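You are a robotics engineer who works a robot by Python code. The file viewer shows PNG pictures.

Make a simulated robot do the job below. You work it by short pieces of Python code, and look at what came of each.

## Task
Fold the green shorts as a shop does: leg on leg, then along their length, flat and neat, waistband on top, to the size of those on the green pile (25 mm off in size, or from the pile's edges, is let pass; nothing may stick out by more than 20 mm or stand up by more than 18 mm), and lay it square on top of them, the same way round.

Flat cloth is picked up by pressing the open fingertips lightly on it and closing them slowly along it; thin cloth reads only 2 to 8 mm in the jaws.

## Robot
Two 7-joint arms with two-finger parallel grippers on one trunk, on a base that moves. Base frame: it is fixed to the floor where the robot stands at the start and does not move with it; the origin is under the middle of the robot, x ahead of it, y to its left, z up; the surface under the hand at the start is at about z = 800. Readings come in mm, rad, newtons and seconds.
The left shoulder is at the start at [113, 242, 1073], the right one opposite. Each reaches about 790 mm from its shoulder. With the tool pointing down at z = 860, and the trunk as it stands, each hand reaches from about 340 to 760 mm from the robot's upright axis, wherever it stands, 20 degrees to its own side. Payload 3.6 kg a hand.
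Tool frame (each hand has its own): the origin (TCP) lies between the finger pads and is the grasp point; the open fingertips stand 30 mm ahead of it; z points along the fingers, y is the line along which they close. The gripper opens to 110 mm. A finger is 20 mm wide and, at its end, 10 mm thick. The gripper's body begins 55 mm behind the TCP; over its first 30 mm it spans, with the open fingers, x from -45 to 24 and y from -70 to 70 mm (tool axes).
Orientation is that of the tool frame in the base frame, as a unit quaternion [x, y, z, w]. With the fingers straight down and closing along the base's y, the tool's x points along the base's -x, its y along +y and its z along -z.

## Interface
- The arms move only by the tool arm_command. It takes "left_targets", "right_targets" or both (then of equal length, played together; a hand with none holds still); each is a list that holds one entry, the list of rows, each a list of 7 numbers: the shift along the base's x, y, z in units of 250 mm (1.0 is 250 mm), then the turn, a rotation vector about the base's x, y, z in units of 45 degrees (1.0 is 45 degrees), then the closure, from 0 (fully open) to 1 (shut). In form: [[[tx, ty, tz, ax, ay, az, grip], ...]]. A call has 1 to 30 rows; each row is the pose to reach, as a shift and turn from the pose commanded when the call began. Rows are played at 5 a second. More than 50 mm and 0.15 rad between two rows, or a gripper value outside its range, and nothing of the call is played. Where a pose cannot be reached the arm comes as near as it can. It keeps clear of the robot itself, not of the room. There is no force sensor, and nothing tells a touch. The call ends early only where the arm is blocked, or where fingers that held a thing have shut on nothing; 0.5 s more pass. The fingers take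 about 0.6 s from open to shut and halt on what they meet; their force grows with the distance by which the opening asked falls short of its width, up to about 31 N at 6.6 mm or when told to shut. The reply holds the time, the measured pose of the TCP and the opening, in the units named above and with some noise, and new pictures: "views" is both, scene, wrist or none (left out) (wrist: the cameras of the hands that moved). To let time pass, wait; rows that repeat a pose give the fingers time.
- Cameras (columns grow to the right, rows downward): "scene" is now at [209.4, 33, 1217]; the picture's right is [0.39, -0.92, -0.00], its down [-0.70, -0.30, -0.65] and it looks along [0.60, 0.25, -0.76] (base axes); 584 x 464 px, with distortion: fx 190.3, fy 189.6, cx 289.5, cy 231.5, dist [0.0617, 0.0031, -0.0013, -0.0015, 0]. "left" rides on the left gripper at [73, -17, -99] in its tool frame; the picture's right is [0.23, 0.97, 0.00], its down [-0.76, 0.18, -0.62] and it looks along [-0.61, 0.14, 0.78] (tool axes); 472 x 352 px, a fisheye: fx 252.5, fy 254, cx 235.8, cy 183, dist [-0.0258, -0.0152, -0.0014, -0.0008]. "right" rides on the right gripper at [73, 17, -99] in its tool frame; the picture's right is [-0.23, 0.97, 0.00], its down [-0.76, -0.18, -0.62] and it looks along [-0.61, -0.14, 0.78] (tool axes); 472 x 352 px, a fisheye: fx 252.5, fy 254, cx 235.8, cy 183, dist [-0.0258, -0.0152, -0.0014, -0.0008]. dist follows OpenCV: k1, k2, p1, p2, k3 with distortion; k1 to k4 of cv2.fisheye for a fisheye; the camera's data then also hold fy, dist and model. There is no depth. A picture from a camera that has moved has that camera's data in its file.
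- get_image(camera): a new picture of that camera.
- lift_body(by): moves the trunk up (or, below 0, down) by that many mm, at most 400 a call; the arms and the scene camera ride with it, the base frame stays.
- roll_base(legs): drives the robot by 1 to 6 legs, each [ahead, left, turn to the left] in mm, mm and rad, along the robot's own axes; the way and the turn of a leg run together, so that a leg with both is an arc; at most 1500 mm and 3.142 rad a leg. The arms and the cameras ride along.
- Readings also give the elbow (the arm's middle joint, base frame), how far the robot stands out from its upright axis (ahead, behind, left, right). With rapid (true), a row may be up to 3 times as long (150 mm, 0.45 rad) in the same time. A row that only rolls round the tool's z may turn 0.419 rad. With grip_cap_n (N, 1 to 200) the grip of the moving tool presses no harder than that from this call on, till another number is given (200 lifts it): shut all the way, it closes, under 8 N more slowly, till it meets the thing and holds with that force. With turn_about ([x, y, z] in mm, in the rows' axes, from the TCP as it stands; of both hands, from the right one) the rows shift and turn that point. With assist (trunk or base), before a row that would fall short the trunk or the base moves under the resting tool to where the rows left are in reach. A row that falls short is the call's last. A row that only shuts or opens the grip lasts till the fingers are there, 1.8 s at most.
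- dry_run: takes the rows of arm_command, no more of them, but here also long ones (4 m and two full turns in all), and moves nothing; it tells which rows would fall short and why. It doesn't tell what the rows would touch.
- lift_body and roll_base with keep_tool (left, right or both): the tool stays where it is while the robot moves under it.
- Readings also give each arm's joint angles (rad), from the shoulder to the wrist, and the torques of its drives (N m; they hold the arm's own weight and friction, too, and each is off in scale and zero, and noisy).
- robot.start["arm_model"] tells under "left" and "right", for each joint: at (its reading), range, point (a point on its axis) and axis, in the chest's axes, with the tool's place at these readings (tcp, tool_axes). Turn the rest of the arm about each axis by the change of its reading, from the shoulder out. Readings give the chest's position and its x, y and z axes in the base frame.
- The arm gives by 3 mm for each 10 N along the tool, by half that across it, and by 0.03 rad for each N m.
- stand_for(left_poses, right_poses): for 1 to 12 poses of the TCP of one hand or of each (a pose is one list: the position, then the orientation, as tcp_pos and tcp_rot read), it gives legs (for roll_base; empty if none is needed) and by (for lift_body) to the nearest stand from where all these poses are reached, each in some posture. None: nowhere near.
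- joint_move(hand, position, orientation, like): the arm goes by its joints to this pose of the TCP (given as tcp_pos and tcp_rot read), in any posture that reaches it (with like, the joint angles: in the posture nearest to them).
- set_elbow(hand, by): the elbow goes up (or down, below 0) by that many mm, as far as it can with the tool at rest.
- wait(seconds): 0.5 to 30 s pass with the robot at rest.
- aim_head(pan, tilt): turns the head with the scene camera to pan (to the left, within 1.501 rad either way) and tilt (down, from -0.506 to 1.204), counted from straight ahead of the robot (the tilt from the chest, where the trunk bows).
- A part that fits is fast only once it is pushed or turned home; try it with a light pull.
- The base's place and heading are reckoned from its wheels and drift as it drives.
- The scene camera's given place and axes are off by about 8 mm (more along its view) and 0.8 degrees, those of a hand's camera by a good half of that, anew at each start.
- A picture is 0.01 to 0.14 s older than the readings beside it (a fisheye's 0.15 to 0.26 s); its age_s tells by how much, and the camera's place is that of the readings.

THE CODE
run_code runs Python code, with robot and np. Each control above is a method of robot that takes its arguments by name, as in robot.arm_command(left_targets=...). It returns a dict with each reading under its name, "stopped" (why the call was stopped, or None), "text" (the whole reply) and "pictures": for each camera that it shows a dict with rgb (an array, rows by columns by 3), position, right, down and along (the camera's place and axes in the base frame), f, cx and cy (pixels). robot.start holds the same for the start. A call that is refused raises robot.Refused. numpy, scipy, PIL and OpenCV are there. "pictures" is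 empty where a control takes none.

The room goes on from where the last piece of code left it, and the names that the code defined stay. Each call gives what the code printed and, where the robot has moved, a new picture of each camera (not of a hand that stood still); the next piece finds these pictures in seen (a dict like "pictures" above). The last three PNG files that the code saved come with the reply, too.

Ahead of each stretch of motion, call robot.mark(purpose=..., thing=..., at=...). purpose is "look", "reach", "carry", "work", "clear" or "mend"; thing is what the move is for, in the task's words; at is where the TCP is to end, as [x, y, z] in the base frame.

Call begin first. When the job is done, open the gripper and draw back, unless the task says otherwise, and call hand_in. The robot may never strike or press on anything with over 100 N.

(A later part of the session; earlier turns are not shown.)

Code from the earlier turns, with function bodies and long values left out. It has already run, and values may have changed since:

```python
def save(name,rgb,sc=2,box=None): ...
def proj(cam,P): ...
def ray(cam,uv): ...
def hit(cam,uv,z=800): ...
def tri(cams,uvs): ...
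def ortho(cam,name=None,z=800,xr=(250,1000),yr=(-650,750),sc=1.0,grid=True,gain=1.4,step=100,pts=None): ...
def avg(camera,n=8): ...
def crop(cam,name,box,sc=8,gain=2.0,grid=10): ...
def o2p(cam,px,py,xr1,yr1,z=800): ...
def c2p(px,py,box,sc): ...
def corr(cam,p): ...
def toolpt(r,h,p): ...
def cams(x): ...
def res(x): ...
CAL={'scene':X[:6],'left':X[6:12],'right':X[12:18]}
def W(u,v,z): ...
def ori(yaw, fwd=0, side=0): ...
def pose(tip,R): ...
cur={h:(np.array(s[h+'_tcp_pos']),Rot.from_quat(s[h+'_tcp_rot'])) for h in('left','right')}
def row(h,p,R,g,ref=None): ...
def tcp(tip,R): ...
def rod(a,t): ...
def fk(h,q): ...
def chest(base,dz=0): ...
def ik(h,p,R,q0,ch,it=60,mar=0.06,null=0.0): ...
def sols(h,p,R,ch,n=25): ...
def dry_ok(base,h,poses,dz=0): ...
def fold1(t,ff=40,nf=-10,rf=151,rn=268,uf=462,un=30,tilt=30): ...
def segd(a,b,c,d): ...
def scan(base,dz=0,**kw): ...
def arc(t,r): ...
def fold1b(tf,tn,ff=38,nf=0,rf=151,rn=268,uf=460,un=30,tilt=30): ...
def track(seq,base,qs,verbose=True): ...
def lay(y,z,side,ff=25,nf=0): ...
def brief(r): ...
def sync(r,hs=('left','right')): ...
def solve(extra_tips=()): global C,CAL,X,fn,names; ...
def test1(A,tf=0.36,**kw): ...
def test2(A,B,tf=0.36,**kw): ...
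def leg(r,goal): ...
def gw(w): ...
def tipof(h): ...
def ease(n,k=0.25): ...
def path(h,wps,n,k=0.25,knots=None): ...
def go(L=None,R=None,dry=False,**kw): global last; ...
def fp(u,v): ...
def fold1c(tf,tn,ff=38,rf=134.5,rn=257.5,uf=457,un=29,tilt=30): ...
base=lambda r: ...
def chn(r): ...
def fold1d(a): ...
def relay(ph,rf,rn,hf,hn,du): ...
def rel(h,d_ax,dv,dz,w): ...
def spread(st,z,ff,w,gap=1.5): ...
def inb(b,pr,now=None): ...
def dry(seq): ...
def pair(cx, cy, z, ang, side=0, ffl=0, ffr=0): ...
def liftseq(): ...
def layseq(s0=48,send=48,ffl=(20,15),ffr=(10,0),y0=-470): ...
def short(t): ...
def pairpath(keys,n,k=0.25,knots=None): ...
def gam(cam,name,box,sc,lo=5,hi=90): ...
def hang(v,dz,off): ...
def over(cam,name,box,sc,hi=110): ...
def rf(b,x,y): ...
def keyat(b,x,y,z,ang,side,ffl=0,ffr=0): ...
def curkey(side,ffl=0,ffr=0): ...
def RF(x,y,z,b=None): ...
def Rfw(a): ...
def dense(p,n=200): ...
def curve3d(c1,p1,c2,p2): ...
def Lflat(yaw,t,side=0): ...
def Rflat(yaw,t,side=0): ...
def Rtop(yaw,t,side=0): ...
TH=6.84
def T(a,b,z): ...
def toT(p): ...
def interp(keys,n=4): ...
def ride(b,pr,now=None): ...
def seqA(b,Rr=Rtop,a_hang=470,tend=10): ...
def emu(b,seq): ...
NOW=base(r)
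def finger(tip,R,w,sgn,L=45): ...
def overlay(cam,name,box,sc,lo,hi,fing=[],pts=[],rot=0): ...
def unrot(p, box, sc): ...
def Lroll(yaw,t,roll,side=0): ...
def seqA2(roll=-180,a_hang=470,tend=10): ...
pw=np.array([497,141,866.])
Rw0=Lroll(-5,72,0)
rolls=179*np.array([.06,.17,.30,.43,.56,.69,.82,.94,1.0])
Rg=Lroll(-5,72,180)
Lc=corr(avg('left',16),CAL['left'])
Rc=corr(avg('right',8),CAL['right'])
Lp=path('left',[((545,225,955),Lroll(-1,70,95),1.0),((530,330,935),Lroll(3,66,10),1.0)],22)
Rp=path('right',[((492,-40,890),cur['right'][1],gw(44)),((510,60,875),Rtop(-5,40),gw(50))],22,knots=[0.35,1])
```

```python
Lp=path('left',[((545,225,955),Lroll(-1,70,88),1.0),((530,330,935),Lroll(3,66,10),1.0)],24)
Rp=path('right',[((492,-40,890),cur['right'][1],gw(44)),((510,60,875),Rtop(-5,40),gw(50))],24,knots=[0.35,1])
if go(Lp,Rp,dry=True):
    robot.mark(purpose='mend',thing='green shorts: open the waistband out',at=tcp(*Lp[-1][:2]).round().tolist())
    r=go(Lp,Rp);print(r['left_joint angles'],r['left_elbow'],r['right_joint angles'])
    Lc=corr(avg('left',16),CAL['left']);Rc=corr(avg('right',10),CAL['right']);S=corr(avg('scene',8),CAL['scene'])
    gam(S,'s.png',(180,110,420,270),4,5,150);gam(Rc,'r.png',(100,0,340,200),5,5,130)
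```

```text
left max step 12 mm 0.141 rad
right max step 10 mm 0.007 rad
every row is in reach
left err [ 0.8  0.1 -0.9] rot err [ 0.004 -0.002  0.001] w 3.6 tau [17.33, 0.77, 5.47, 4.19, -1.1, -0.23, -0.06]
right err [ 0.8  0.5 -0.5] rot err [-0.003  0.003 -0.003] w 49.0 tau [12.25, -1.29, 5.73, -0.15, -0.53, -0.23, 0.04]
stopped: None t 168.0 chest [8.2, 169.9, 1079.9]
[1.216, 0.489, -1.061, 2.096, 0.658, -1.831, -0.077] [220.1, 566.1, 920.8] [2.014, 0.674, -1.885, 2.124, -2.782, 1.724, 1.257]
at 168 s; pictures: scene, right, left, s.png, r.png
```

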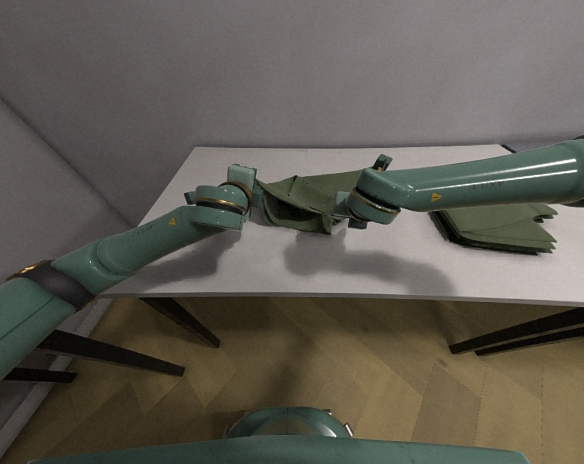

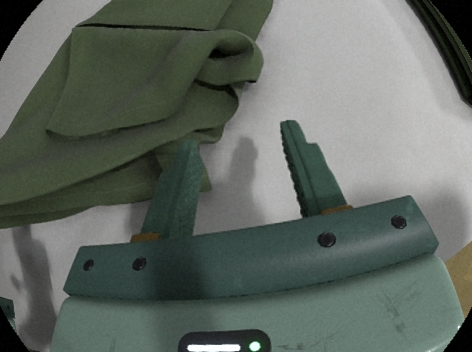

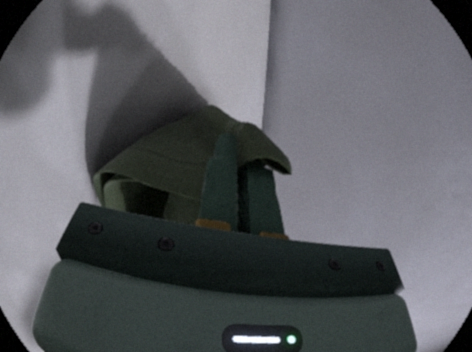

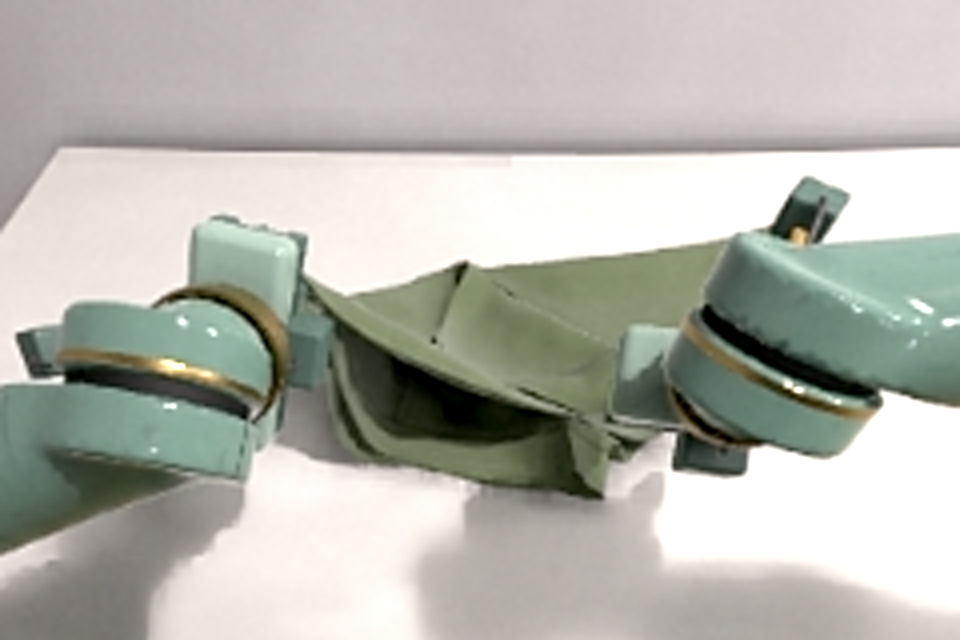

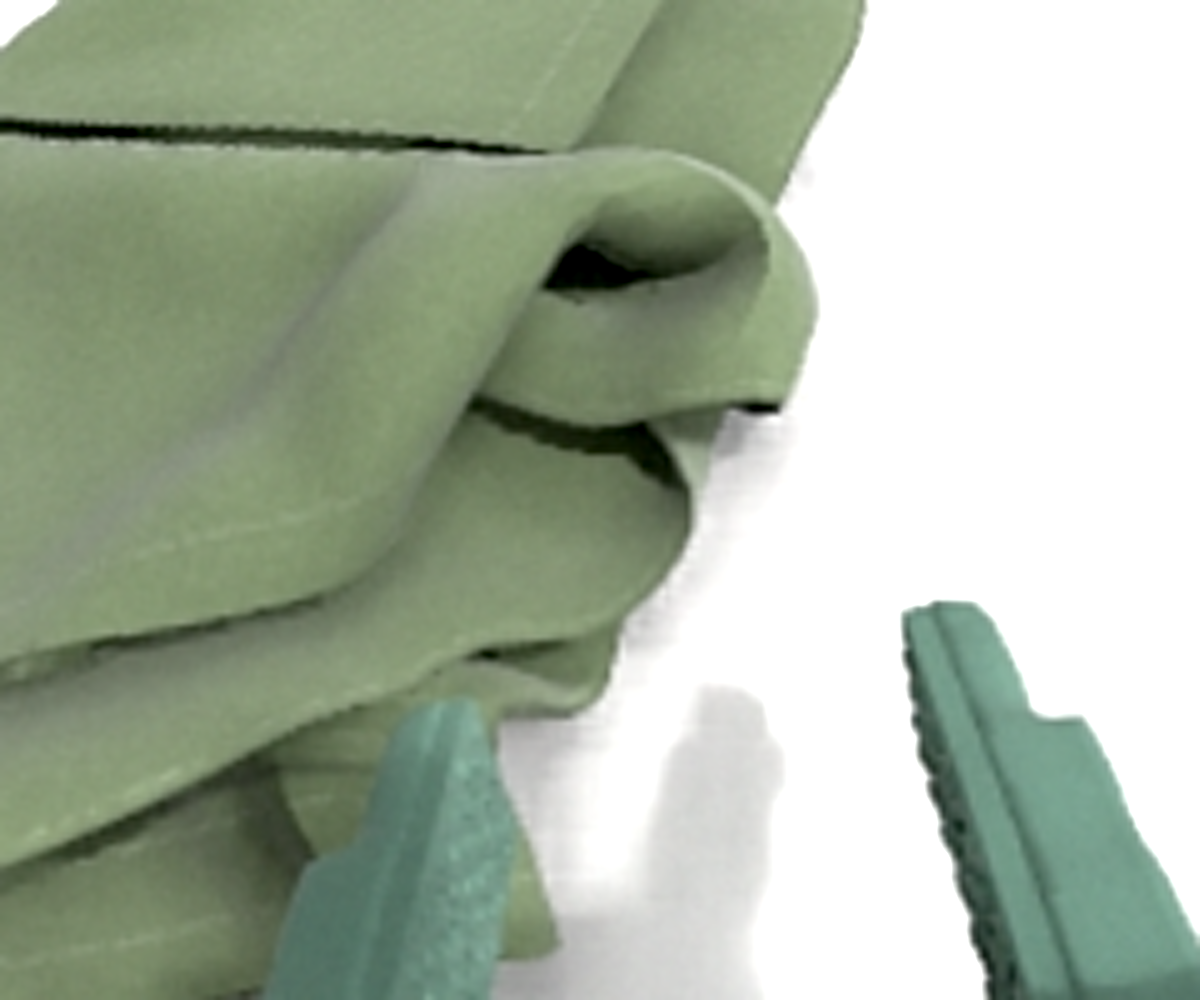

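```python
ortho(Rc,'o.png',z=806,xr=(440,760),yr=(-80,300),sc=3,gain=2.2,step=50)
ortho(S,'o2.png',z=806,xr=(440,860),yr=(-80,400),sc=2.4,gain=2.2,step=50)
gam(Lc,'l.png',(60,70,320,240),4,2,70)
```

```text
at 168 s; pictures: o.png, o2.png, l.png
```

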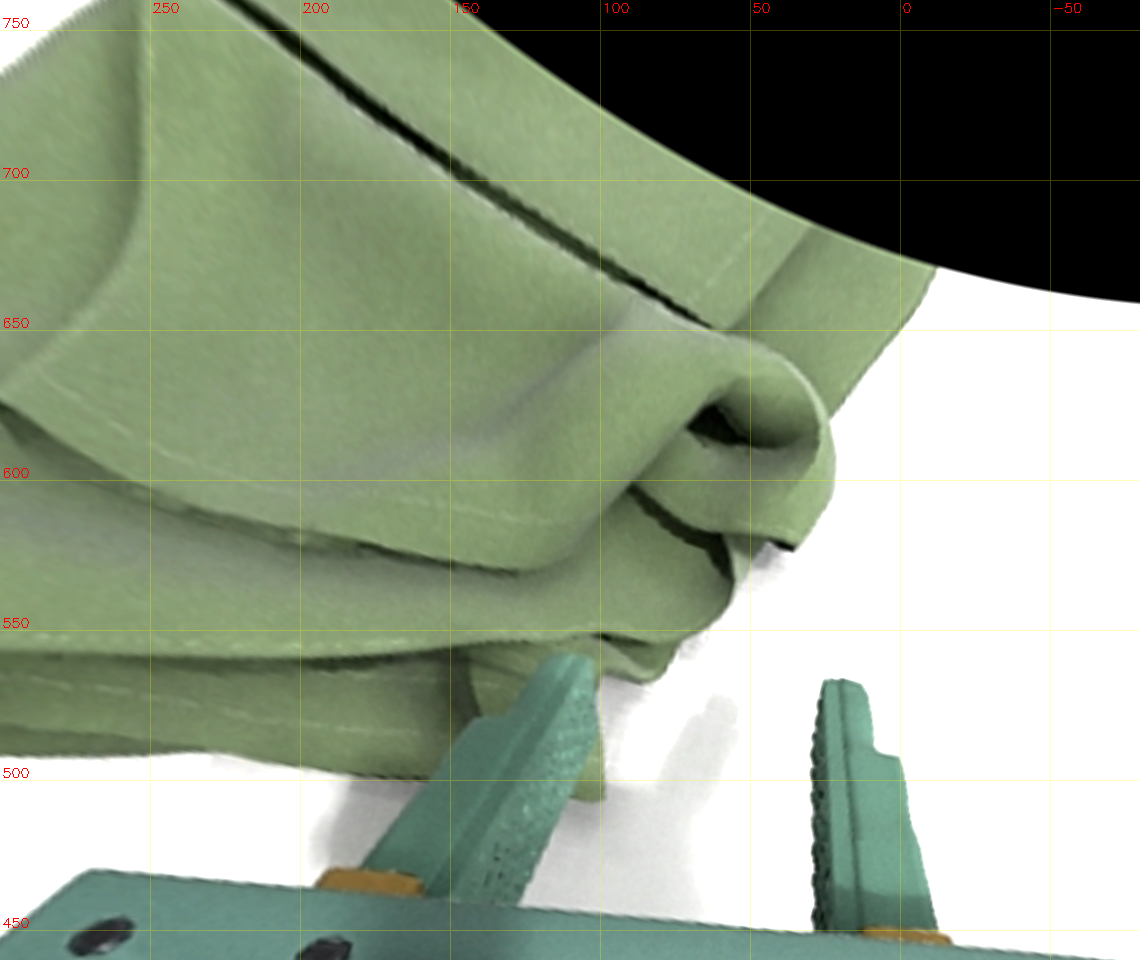

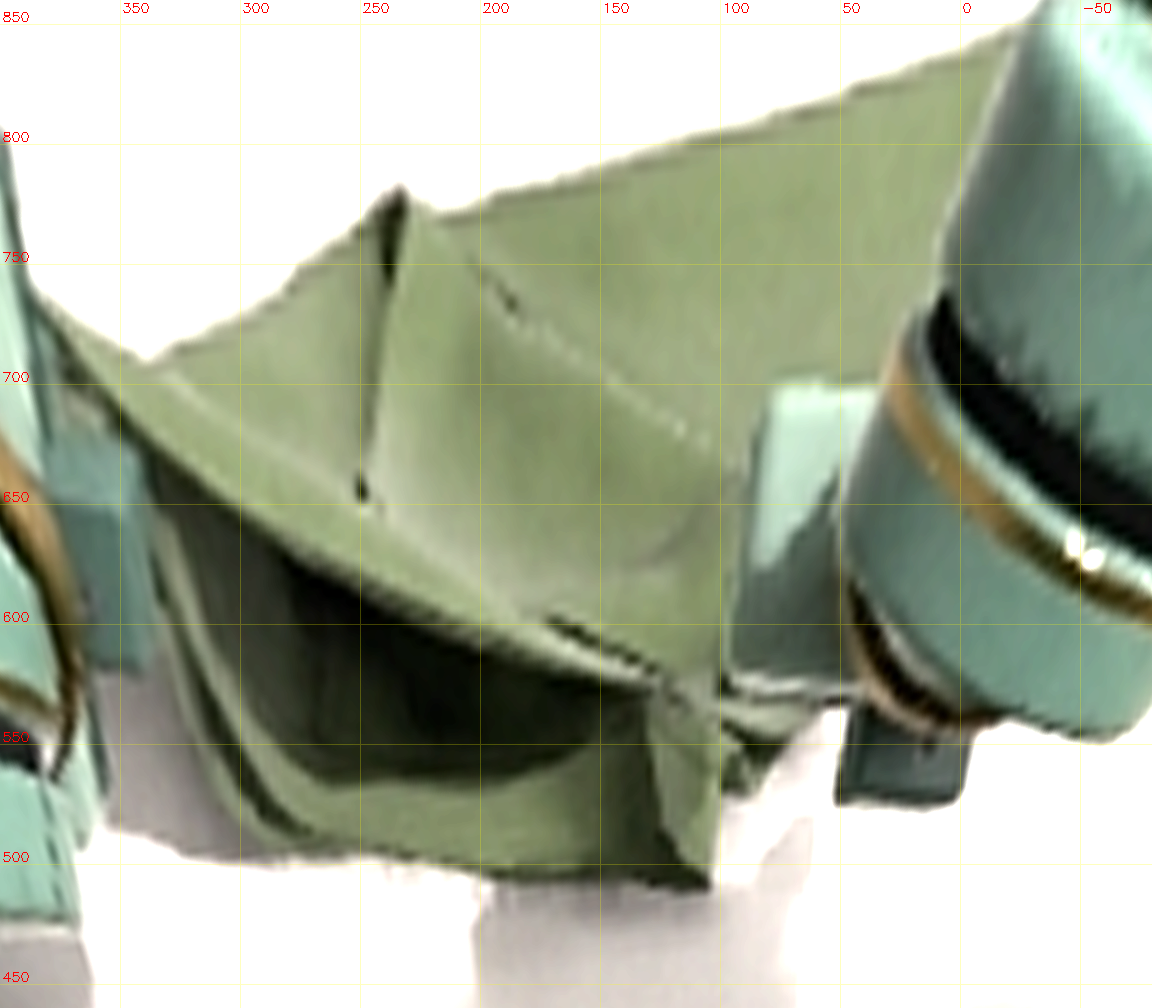

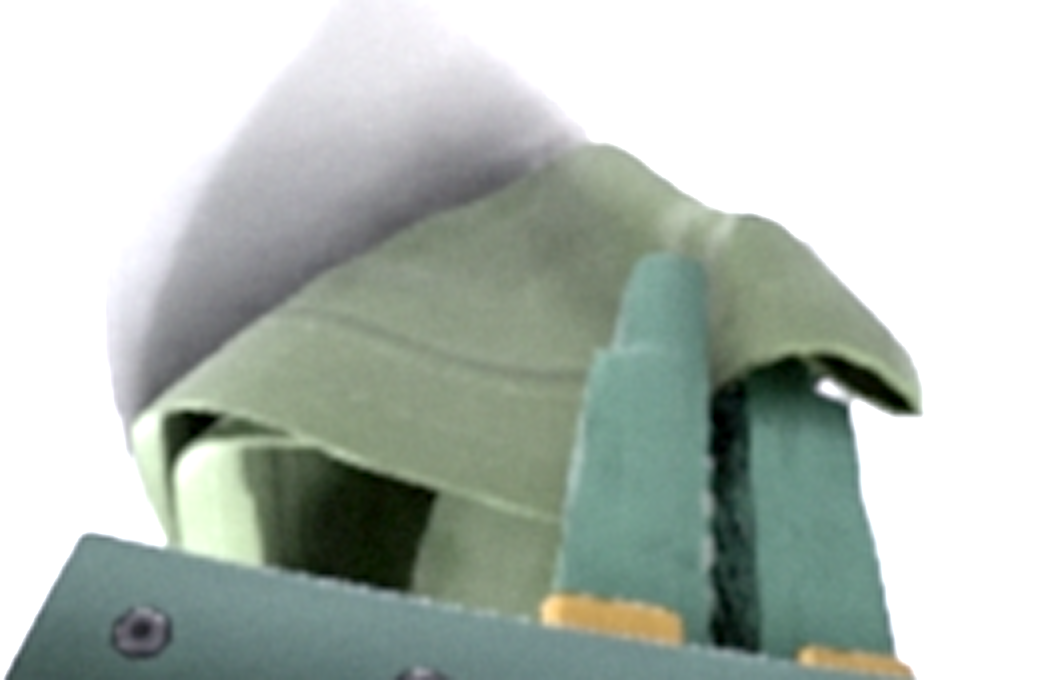

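```python
Lp=path('left',[((575,368,945),Lroll(5,66,0),1.0)],7)
Rp=path('right',[((500,108,862),Rtop(0,36),gw(84))],7)
if go(Lp,Rp,dry=True):
    robot.mark(purpose='reach',thing='green shorts: other waistband corner',at=tcp(*Rp[-1][:2]).round().tolist())
    r=go(Lp,Rp)
    Rc1=Rc;Rc=corr(avg('right',10),CAL['right']);S=corr(avg('scene',8),CAL['scene'])
    gam(S,'s.png',(220,140,400,260),6,5,150);gam(Rc,'r.png',(130,40,340,240),5,5,110)
    ortho(Rc,'o.png',z=806,xr=(440,660),yr=(-20,260),sc=4,gain=2.4,step=20)
```

```text
left max step 10 mm 0.033 rad
right max step 8 mm 0.019 rad
every row is in reach
left err [ 0.9  0.2 -0.7] rot err [-0.002  0.003 -0.001] w 3.6 tau [18.02, 1.23, 5.82, 4.53, -1.19, 0.0, -0.07]
right err [ 0.5  0.2 -0.2] rot err [-0.005  0.002 -0.004] w 84.2 tau [13.25, -1.21, 5.93, -0.37, -0.46, -0.41, 0.04]
stopped: None t 170.2 chest [8.2, 169.8, 1079.9]
at 170 s; pictures: scene, right, left, s.png, r.png, o.png
```

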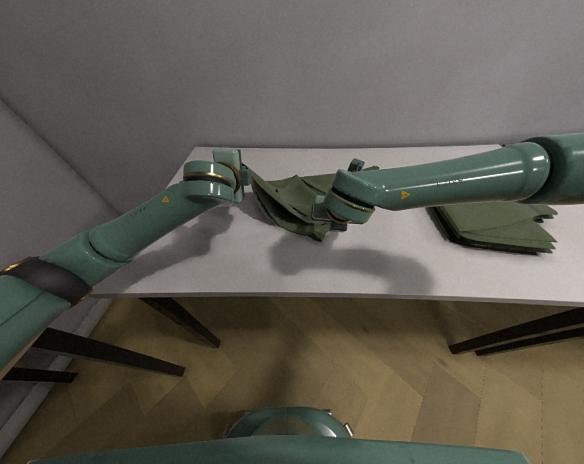

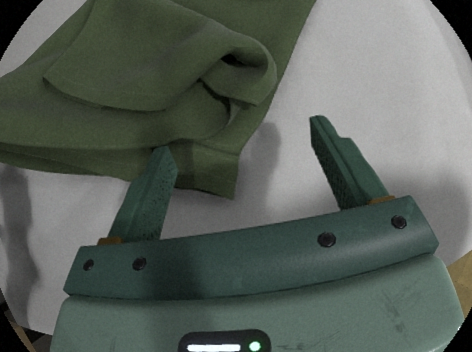

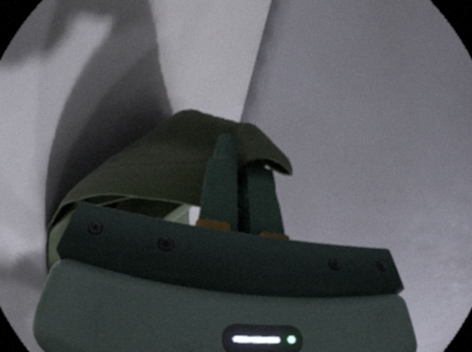

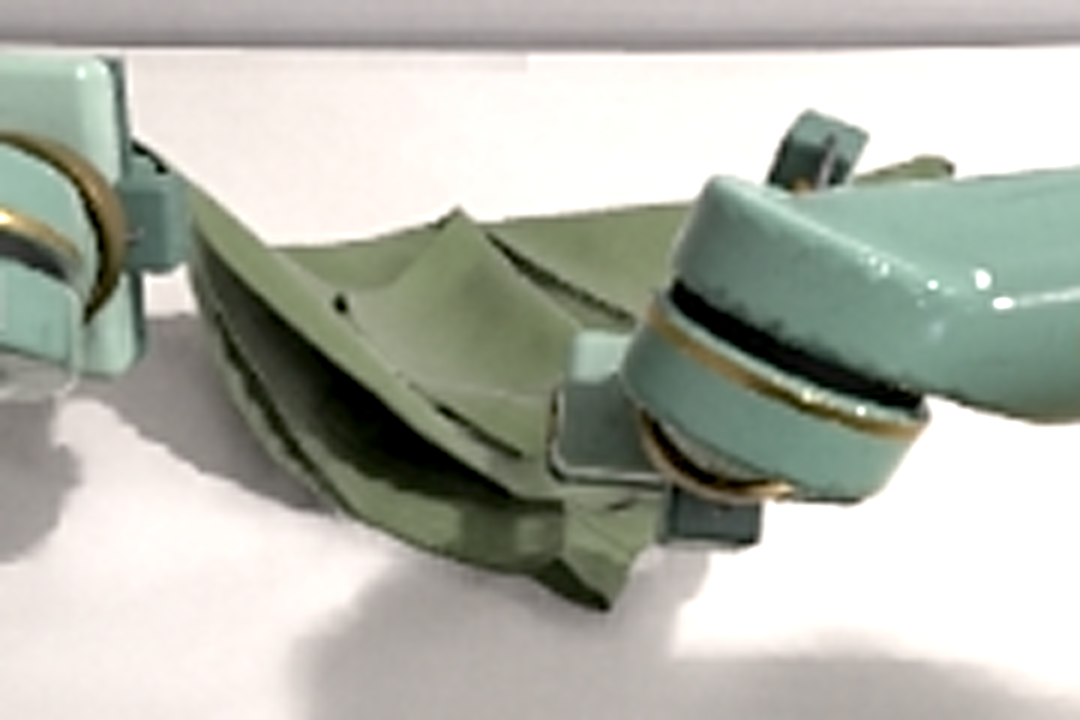

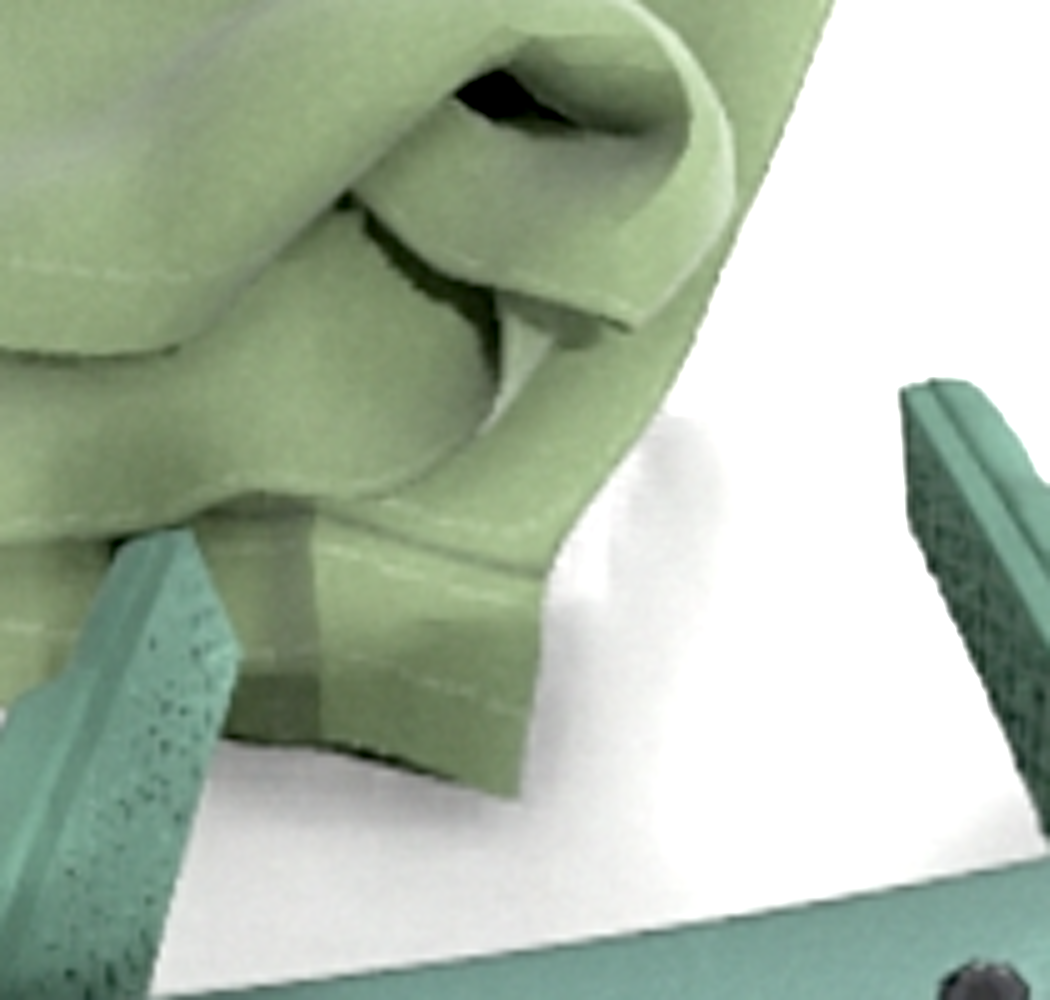

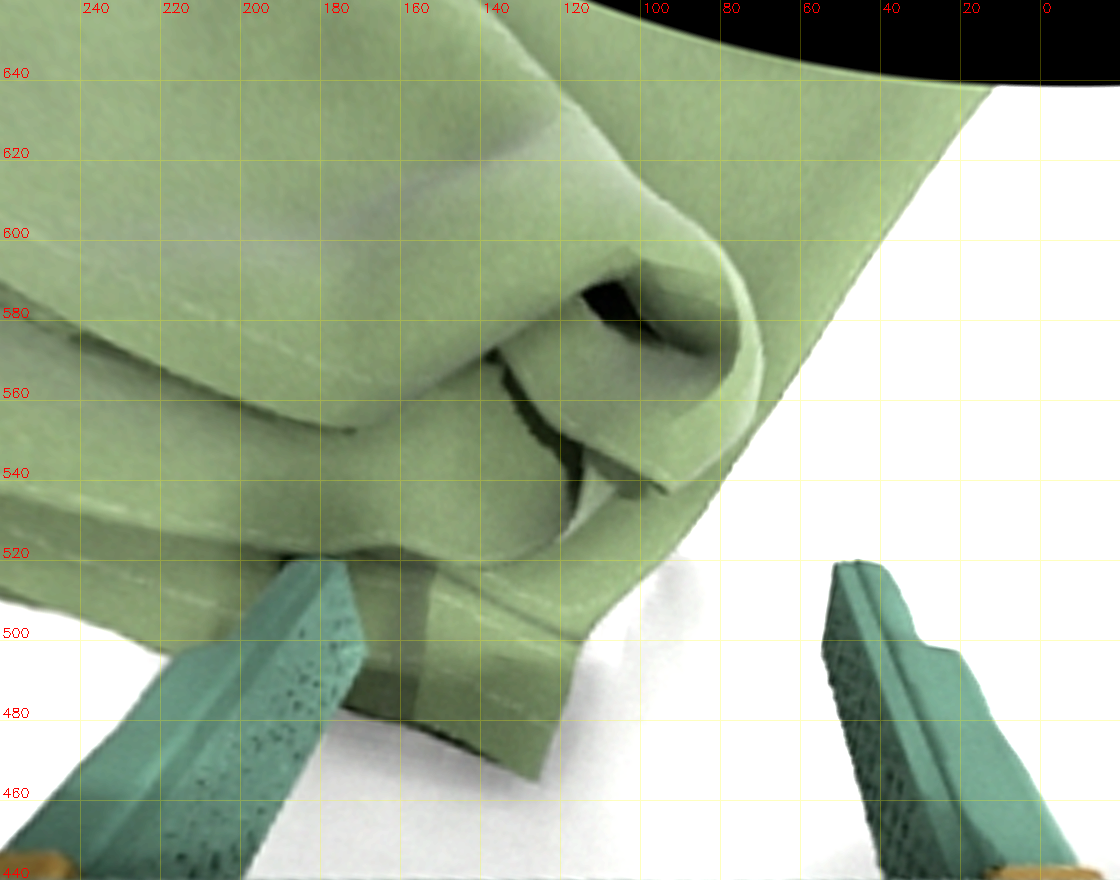

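```python
S=corr(avg('scene',20),CAL['scene'])
bs=(295,210,345,250);gam(S,'s.png',bs,20,5,110)
br=(160,120,260,215);gam(Rc,'r.png',br,10,5,90)
print(S['position'],Rc['position'])
```

```text
[ 122.607  180.551 1230.544] [ 484.341   93.481 1009.898]
at 170 s; pictures: s.png, r.png
```

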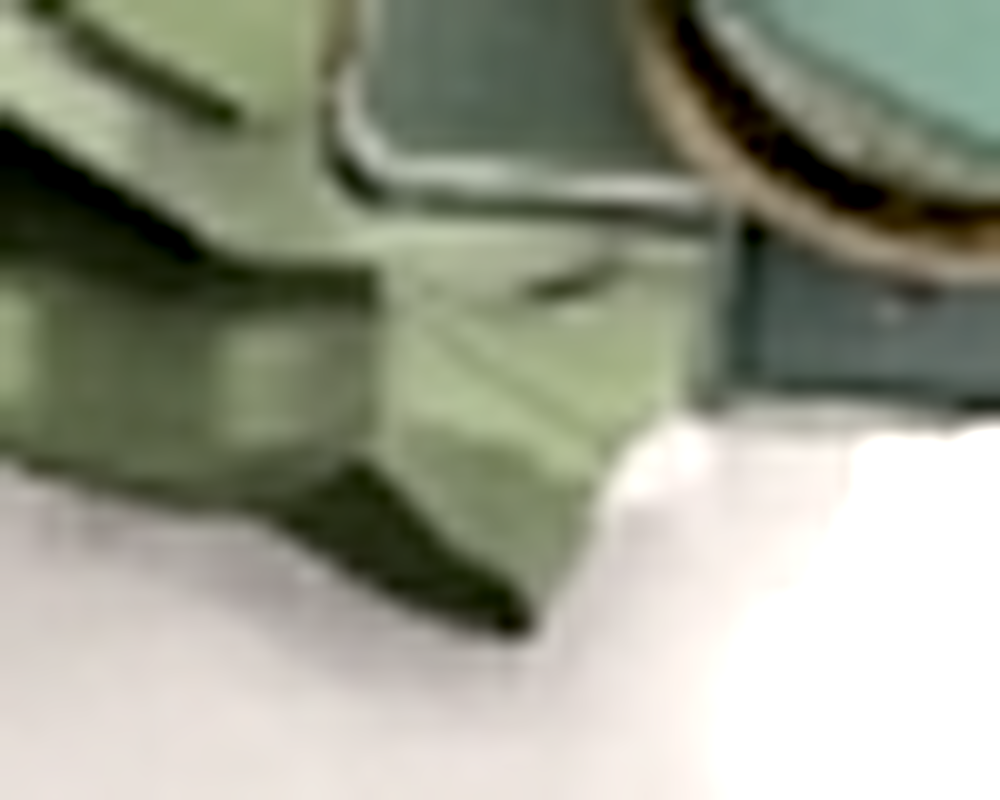

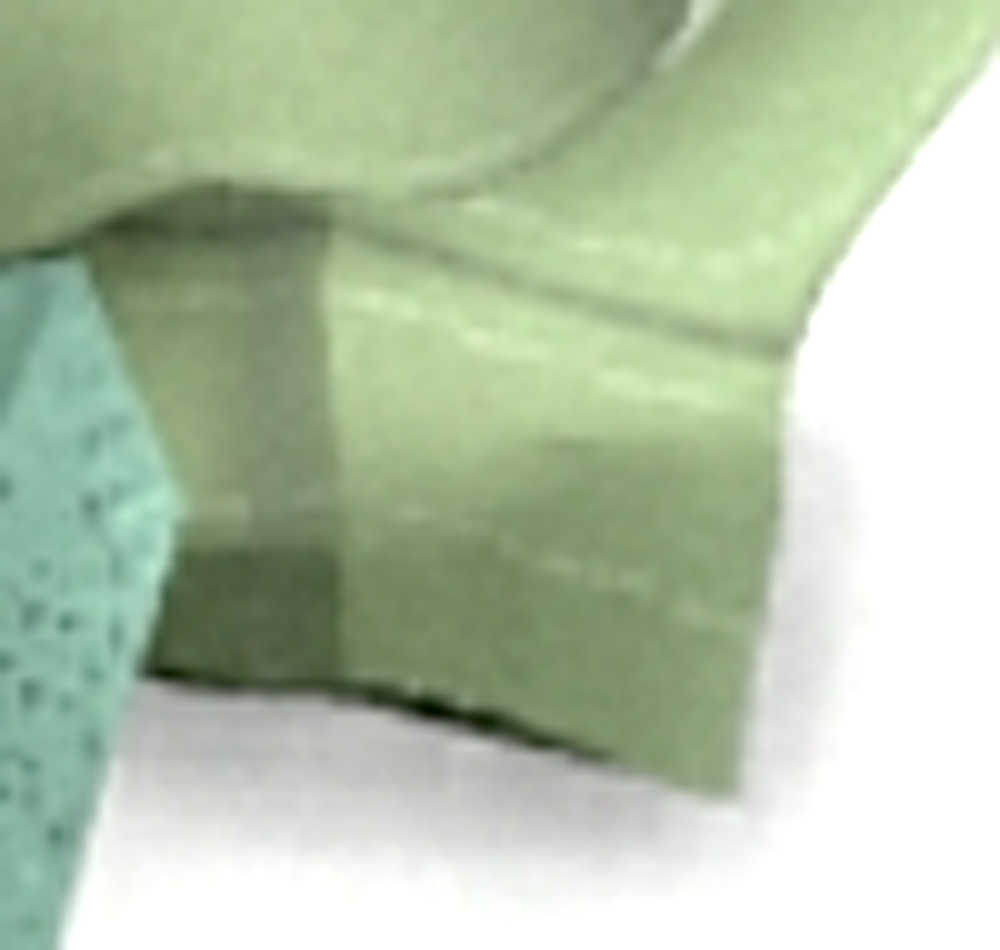

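```python
for nm,ps,pr in(('corner',(535,605),(740,797)),('ridge',(365,458),(345,680)),('seam/side',(612,455),(795,355)),('ridge/seam',(385,300),(328,222)),('lower edge',(430,615),(520,745))):
    p,e=tri([S,Rc],[c2p(*ps,bs,20),c2p(*pr,br,10)]);print(nm,p.round(1),np.round(e,1))
print('lower edge on planes',[hit(S,[c2p(*p,bs,20)],802)[0].round().tolist() for p in[(530,635),(430,615),(330,560),(250,518),(100,500),(0,462)]])
print(curve3d(S,[c2p(*p,bs,20) for p in[(520,636),(430,615),(330,560),(270,522)]],Rc,[c2p(*p,br,10) for p in[(740,800),(620,768),(500,738),(400,708),(330,692),(150,680)]]).round(1))
```

```text
corner [465.3 127.9 805.7] [2.6 2.6]
ridge [480.6 154.8 816.7] [1.4 1.4]
seam/side [500.2 116.9 800. ] [1.9 1.9]
ridge/seam [518.2 152.2 809.4] [2. 2.]
lower edge [471.1 144.7 795.5] [0.6 0.6]
lower edge on planes [[464.0, 131.0, 802.0], [466.0, 145.0, 802.0], [474.0, 159.0, 802.0], [480.0, 171.0, 802.0], [481.0, 193.0, 802.0], [487.0, 209.0, 802.0]]
[[465.9 131.6 798.7   0. ]
 [470.9 144.2 795.3   0. ]
 [478.  159.1 797.1   0. ]
 [481.  168.4 801.    0. ]]
at 170 s; pictures: none, as the robot has not moved
```

```python
yw=-18;tl=28;Rp_=Rtop(yw,tl)
el=np.array([np.cos(np.radians(yw)),np.sin(np.radians(yw)),0]);eb=np.array([-el[1],el[0],0]);c0=np.array([465.5,126,0])
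def ppt(s,z,l=16): return c0+s*eb+(l+10*np.cos(np.radians(tl)))*el+np.array([0,0,z+10*np.sin(np.radians(tl))])
Rp=path('right',[(ppt(33,828,14),Rp_,gw(44)),(ppt(33,801),Rp_,gw(44))],9,knots=[0.55,1])
if go(None,Rp,dry=True):
    robot.mark(purpose='reach',thing='green shorts: other waistband corner',at=tcp(*Rp[-1][:2]).round().tolist())
    r=go(None,Rp)
    Rc=corr(avg('right',10),CAL['right']);gam(Rc,'r.png',(130,50,340,250),5,5,110)
```

```text
right max step 15 mm 0.085 rad
every row is in reach
right err [0.4 0.  0.1] rot err [ 0.     0.004 -0.   ] w 44.1 tau [14.33, -1.51, 5.83, -0.07, -0.14, -0.19, 0.06]
stopped: None t 172.6 chest [7.8, 169.8, 1080.6]
at 173 s; pictures: scene, right, r.png
```

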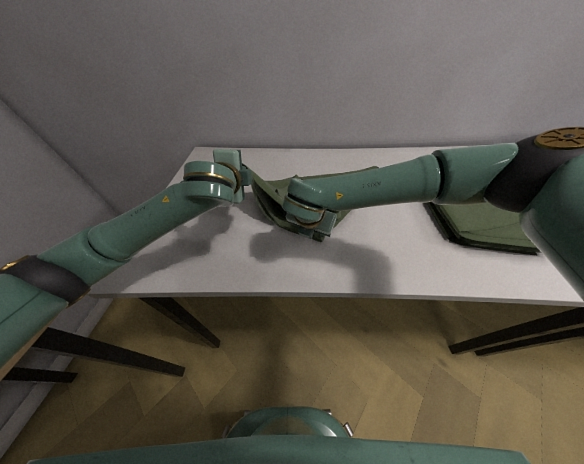

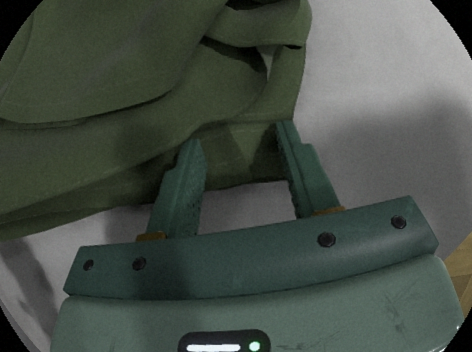

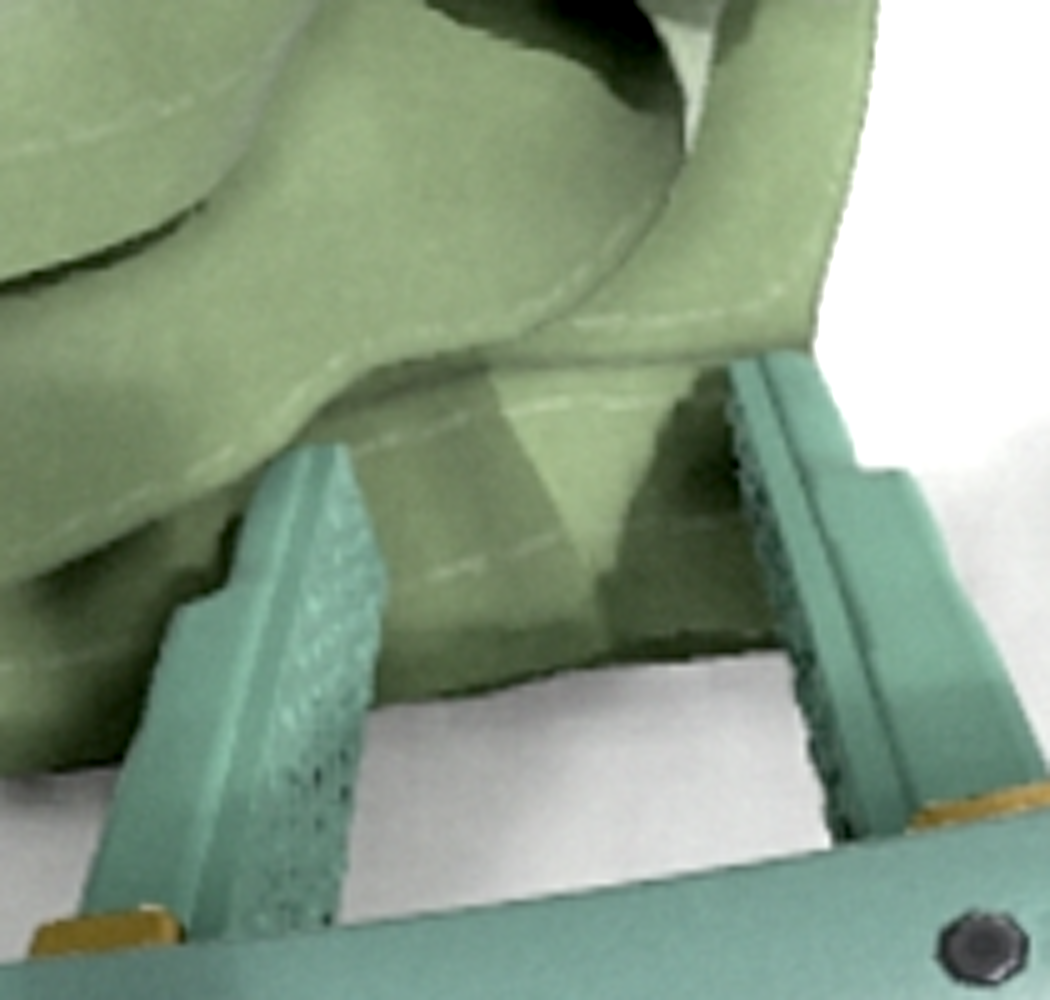

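```python
Rp=[(ppt(33.5,799),Rp_,gw(44)),(ppt(33.5,797),Rp_,gw(44))]
r=go(None,Rp)
```

```text
right err [ 0.8 -0.   3. ] rot err [ 0.    -0.    -0.002] w 44.1 tau [11.14, -2.03, 3.66, -0.94, 0.06, -0.45, 0.14]
stopped: None t 173.4 chest [7.1, 169.6, 1080.7]
at 173 s; pictures: scene
```

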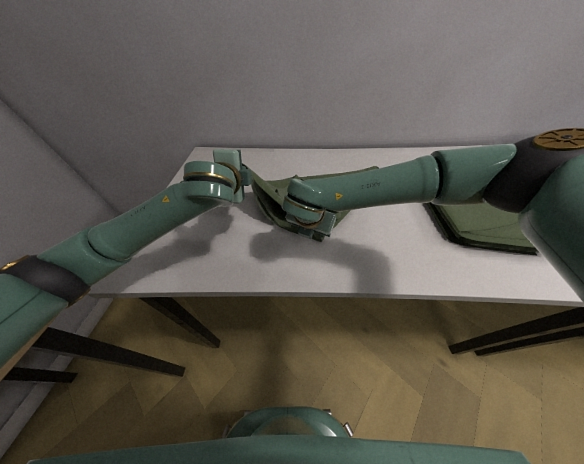

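```python
Rp=[(ppt(55.5-w/2,797.7),Rp_,gw(w)) for w in(39,34,29,24,19,14)]+[(ppt(51,798.5),Rp_,gw(8)),(ppt(51.5,799.5),Rp_,1.0),(ppt(51.5,799.5),Rp_,1.0)]
Rp+=[(ppt(51.5,799.5)+np.array([0,-3*t,45*t]),Rp_,1.0) for t in(.15,.45,.8,1)]
robot.mark(purpose='mend',thing='green shorts: pinch and lift the other waistband corner',at=tcp(*Rp[-1][:2]).round().tolist())
r=go(None,Rp)
Rc=corr(avg('right',10),CAL['right']);gam(Rc,'r.png',(130,50,340,250),5,5,110);S=corr(avg('scene',8),CAL['scene']);gam(S,'s.png',(220,140,400,260),6,5,150)
```

```text
right err [ 1.1  0.7 -0.5] rot err [-0.     0.002  0.002] w 4.4 tau [15.41, -1.37, 6.74, -1.45, -0.3, -0.09, 0.02]
stopped: None t 176.4 chest [8.1, 169.8, 1080.5]
at 177 s; pictures: scene, right, r.png, s.png
```

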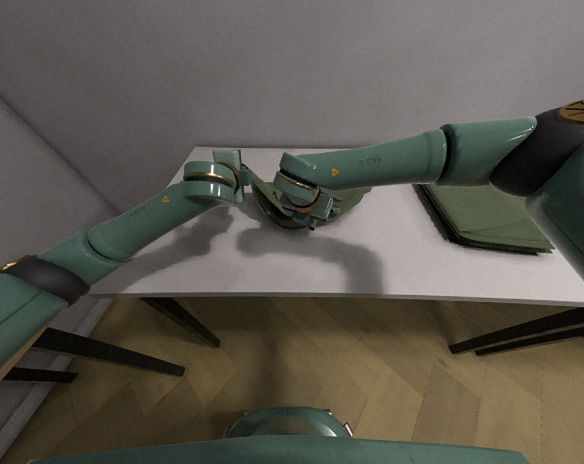

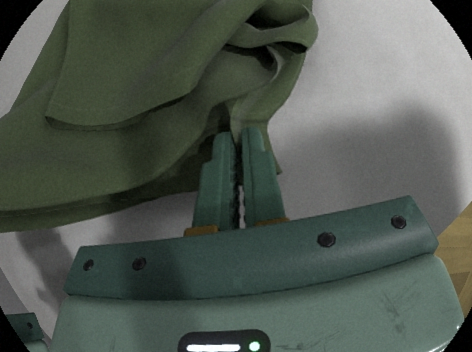

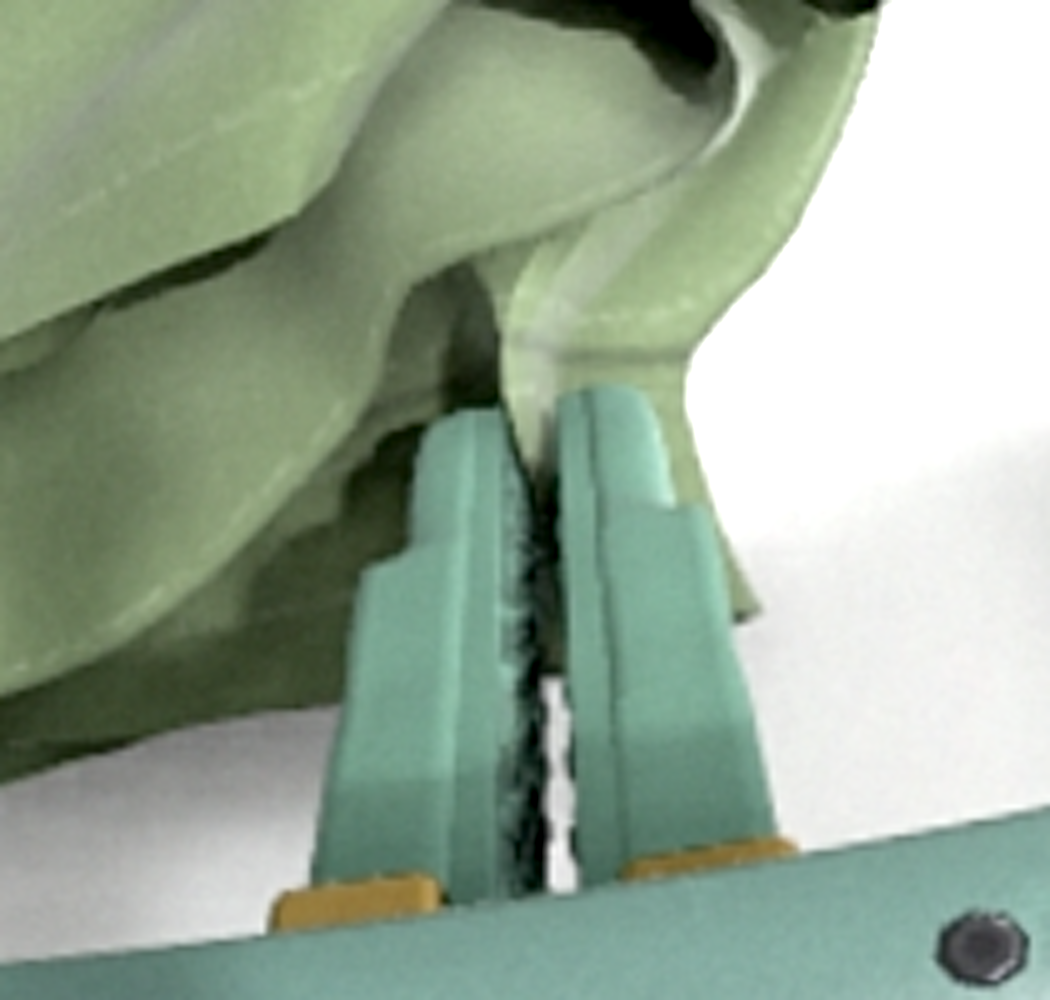

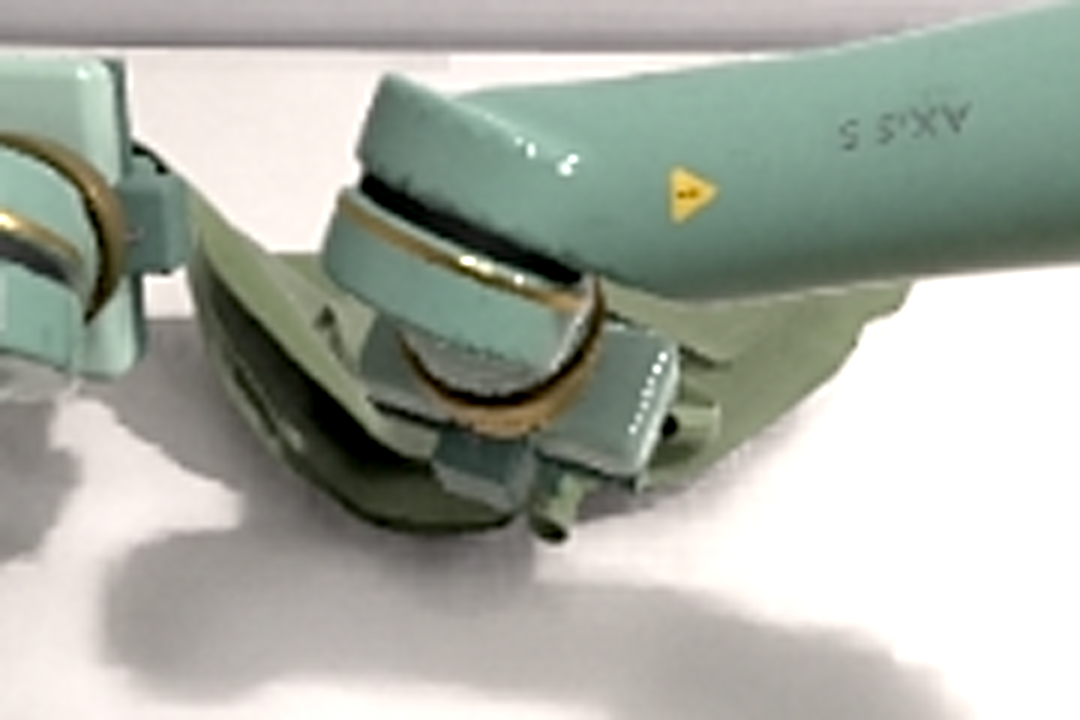

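```python
def P7(tip,R): return list(map(float,tcp(tip,R)))+list(map(float,R.as_quat()))
for ah,th,te in((470,88,5),(470,75,20),(470,65,25),(440,65,25),(440,55,25),(410,55,25)):
    Ls=[P7(T(ah,153,1310),Lflat(TH,th)),P7(T(0,153,815),Lflat(TH,te))];Rs_=[P7(T(ah-10,-140,1310),Rtop(TH,th)),P7(T(-15,-140,808),Rtop(TH,te))]
    o=robot.stand_for(left_poses=Ls,right_poses=Rs_);print(ah,th,te,o['text'] if isinstance(o,dict) and 'text' in o else o)
print(toT(np.r_[NOW[:2],0]))
```

```text
470 88 5 legs: [[150.0, 0.0, 0.0]]
by: 200.0
470 75 20 legs: [[150.0, 0.0, 0.0]]
by: 200.0
470 65 25 legs: [[150.0, 0.0, 0.0]]
by: 200.0
440 65 25 legs: [[150.0, 0.0, 0.0]]
by: 200.0
440 55 25 legs: [[150.0, 0.0, 0.0]]
by: 200.0
410 55 25 legs: [[150.0, 0.0, 0.0]]
by: 200.0
[-395.756    3.257    0.   ]
at 177 s; pictures: scene
```

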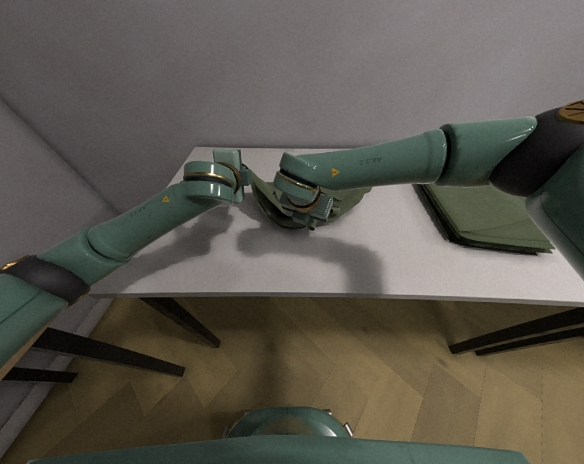

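```python
def hp(a,z,tl_,tr_,bl_=152,br_=-140,da=-8,dz=0): return [(T(a,bl_,z),Lflat(TH,tl_)),(T(a+da,br_,z+dz),Rtop(TH,tr_))]
st=[(tipof(h),cur[h][1]) for h in('left','right')]
for ah,zh,th in((470,1310,88),(470,1310,95),(450,1310,85),(430,1310,78),(400,1310,72)):
    K=[st,hp(300,1020,66,50),hp(370,1180,75,70),hp(ah,zh,th,th),hp(400,1190,78,76),hp(290,1060,62,58),hp(130,930,36,32),hp(0,815,6,3,da=-10,dz=-6)]
    print(ah,zh,th,short(dry(interp(K,3))))
```

```text
470 1310 88 []
470 1310 95 []
450 1310 85 []
430 1310 78 []
400 1310 72 []
at 177 s; pictures: scene
```

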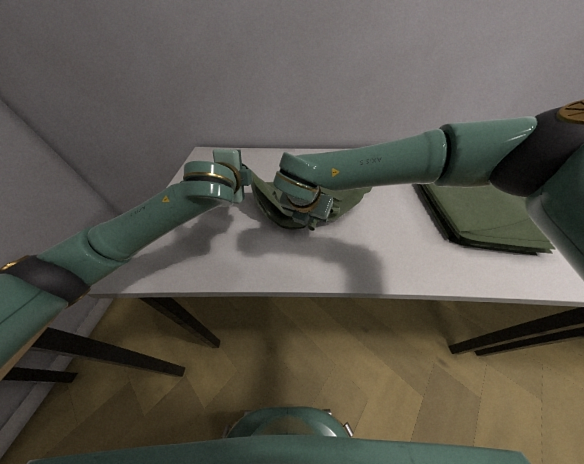

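```python
K=[hp(290,1020,66,48,150,-125),hp(365,1180,74,68,149,-134),hp(455,1310,84,82,149,-135)]
Lp=path('left',[(k[0][0],k[0][1],1.0) for k in K],22);Rp=path('right',[(k[1][0],k[1][1],1.0) for k in K],22)
print(np.round([np.linalg.norm(a[0]-b[0]) for a,b in zip(Lp,Rp)]))
if go(Lp,Rp,dry=True):
    robot.mark(purpose='mend',thing='green shorts: lift by the waistband so that the legs hang open',at=tcp(*Rp[-1][:2]).round().tolist())
    r=go(Lp,Rp)
    S=corr(avg('scene',8),CAL['scene']);gam(S,'s.png',(150,0,430,230),4,5,150)
```

```text
[236. 237. 240. 245. 254. 263. 270. 275. 278. 280. 281. 281. 282. 283. 284. 285. 285. 285. 285. 284. 284. 284.]
left max step 33 mm 0.029 rad
right max step 32 mm 0.092 rad
every row is in reach
left err [ 0.4  0.5 -0.4] rot err [-0.002  0.001  0.005] w 3.6 tau [24.29, 1.27, 2.93, 4.23, -0.66, 0.78, -0.09]
right err [0.4 0.3 0.5] rot err [ 0.001  0.004 -0.005] w 4.4 tau [18.14, -0.69, 3.19, -1.54, -0.65, -1.06, 0.11]
stopped: None t 182.0 chest [8.3, 169.9, 1079.6]
at 188 s; pictures: scene, right, left, s.png
```

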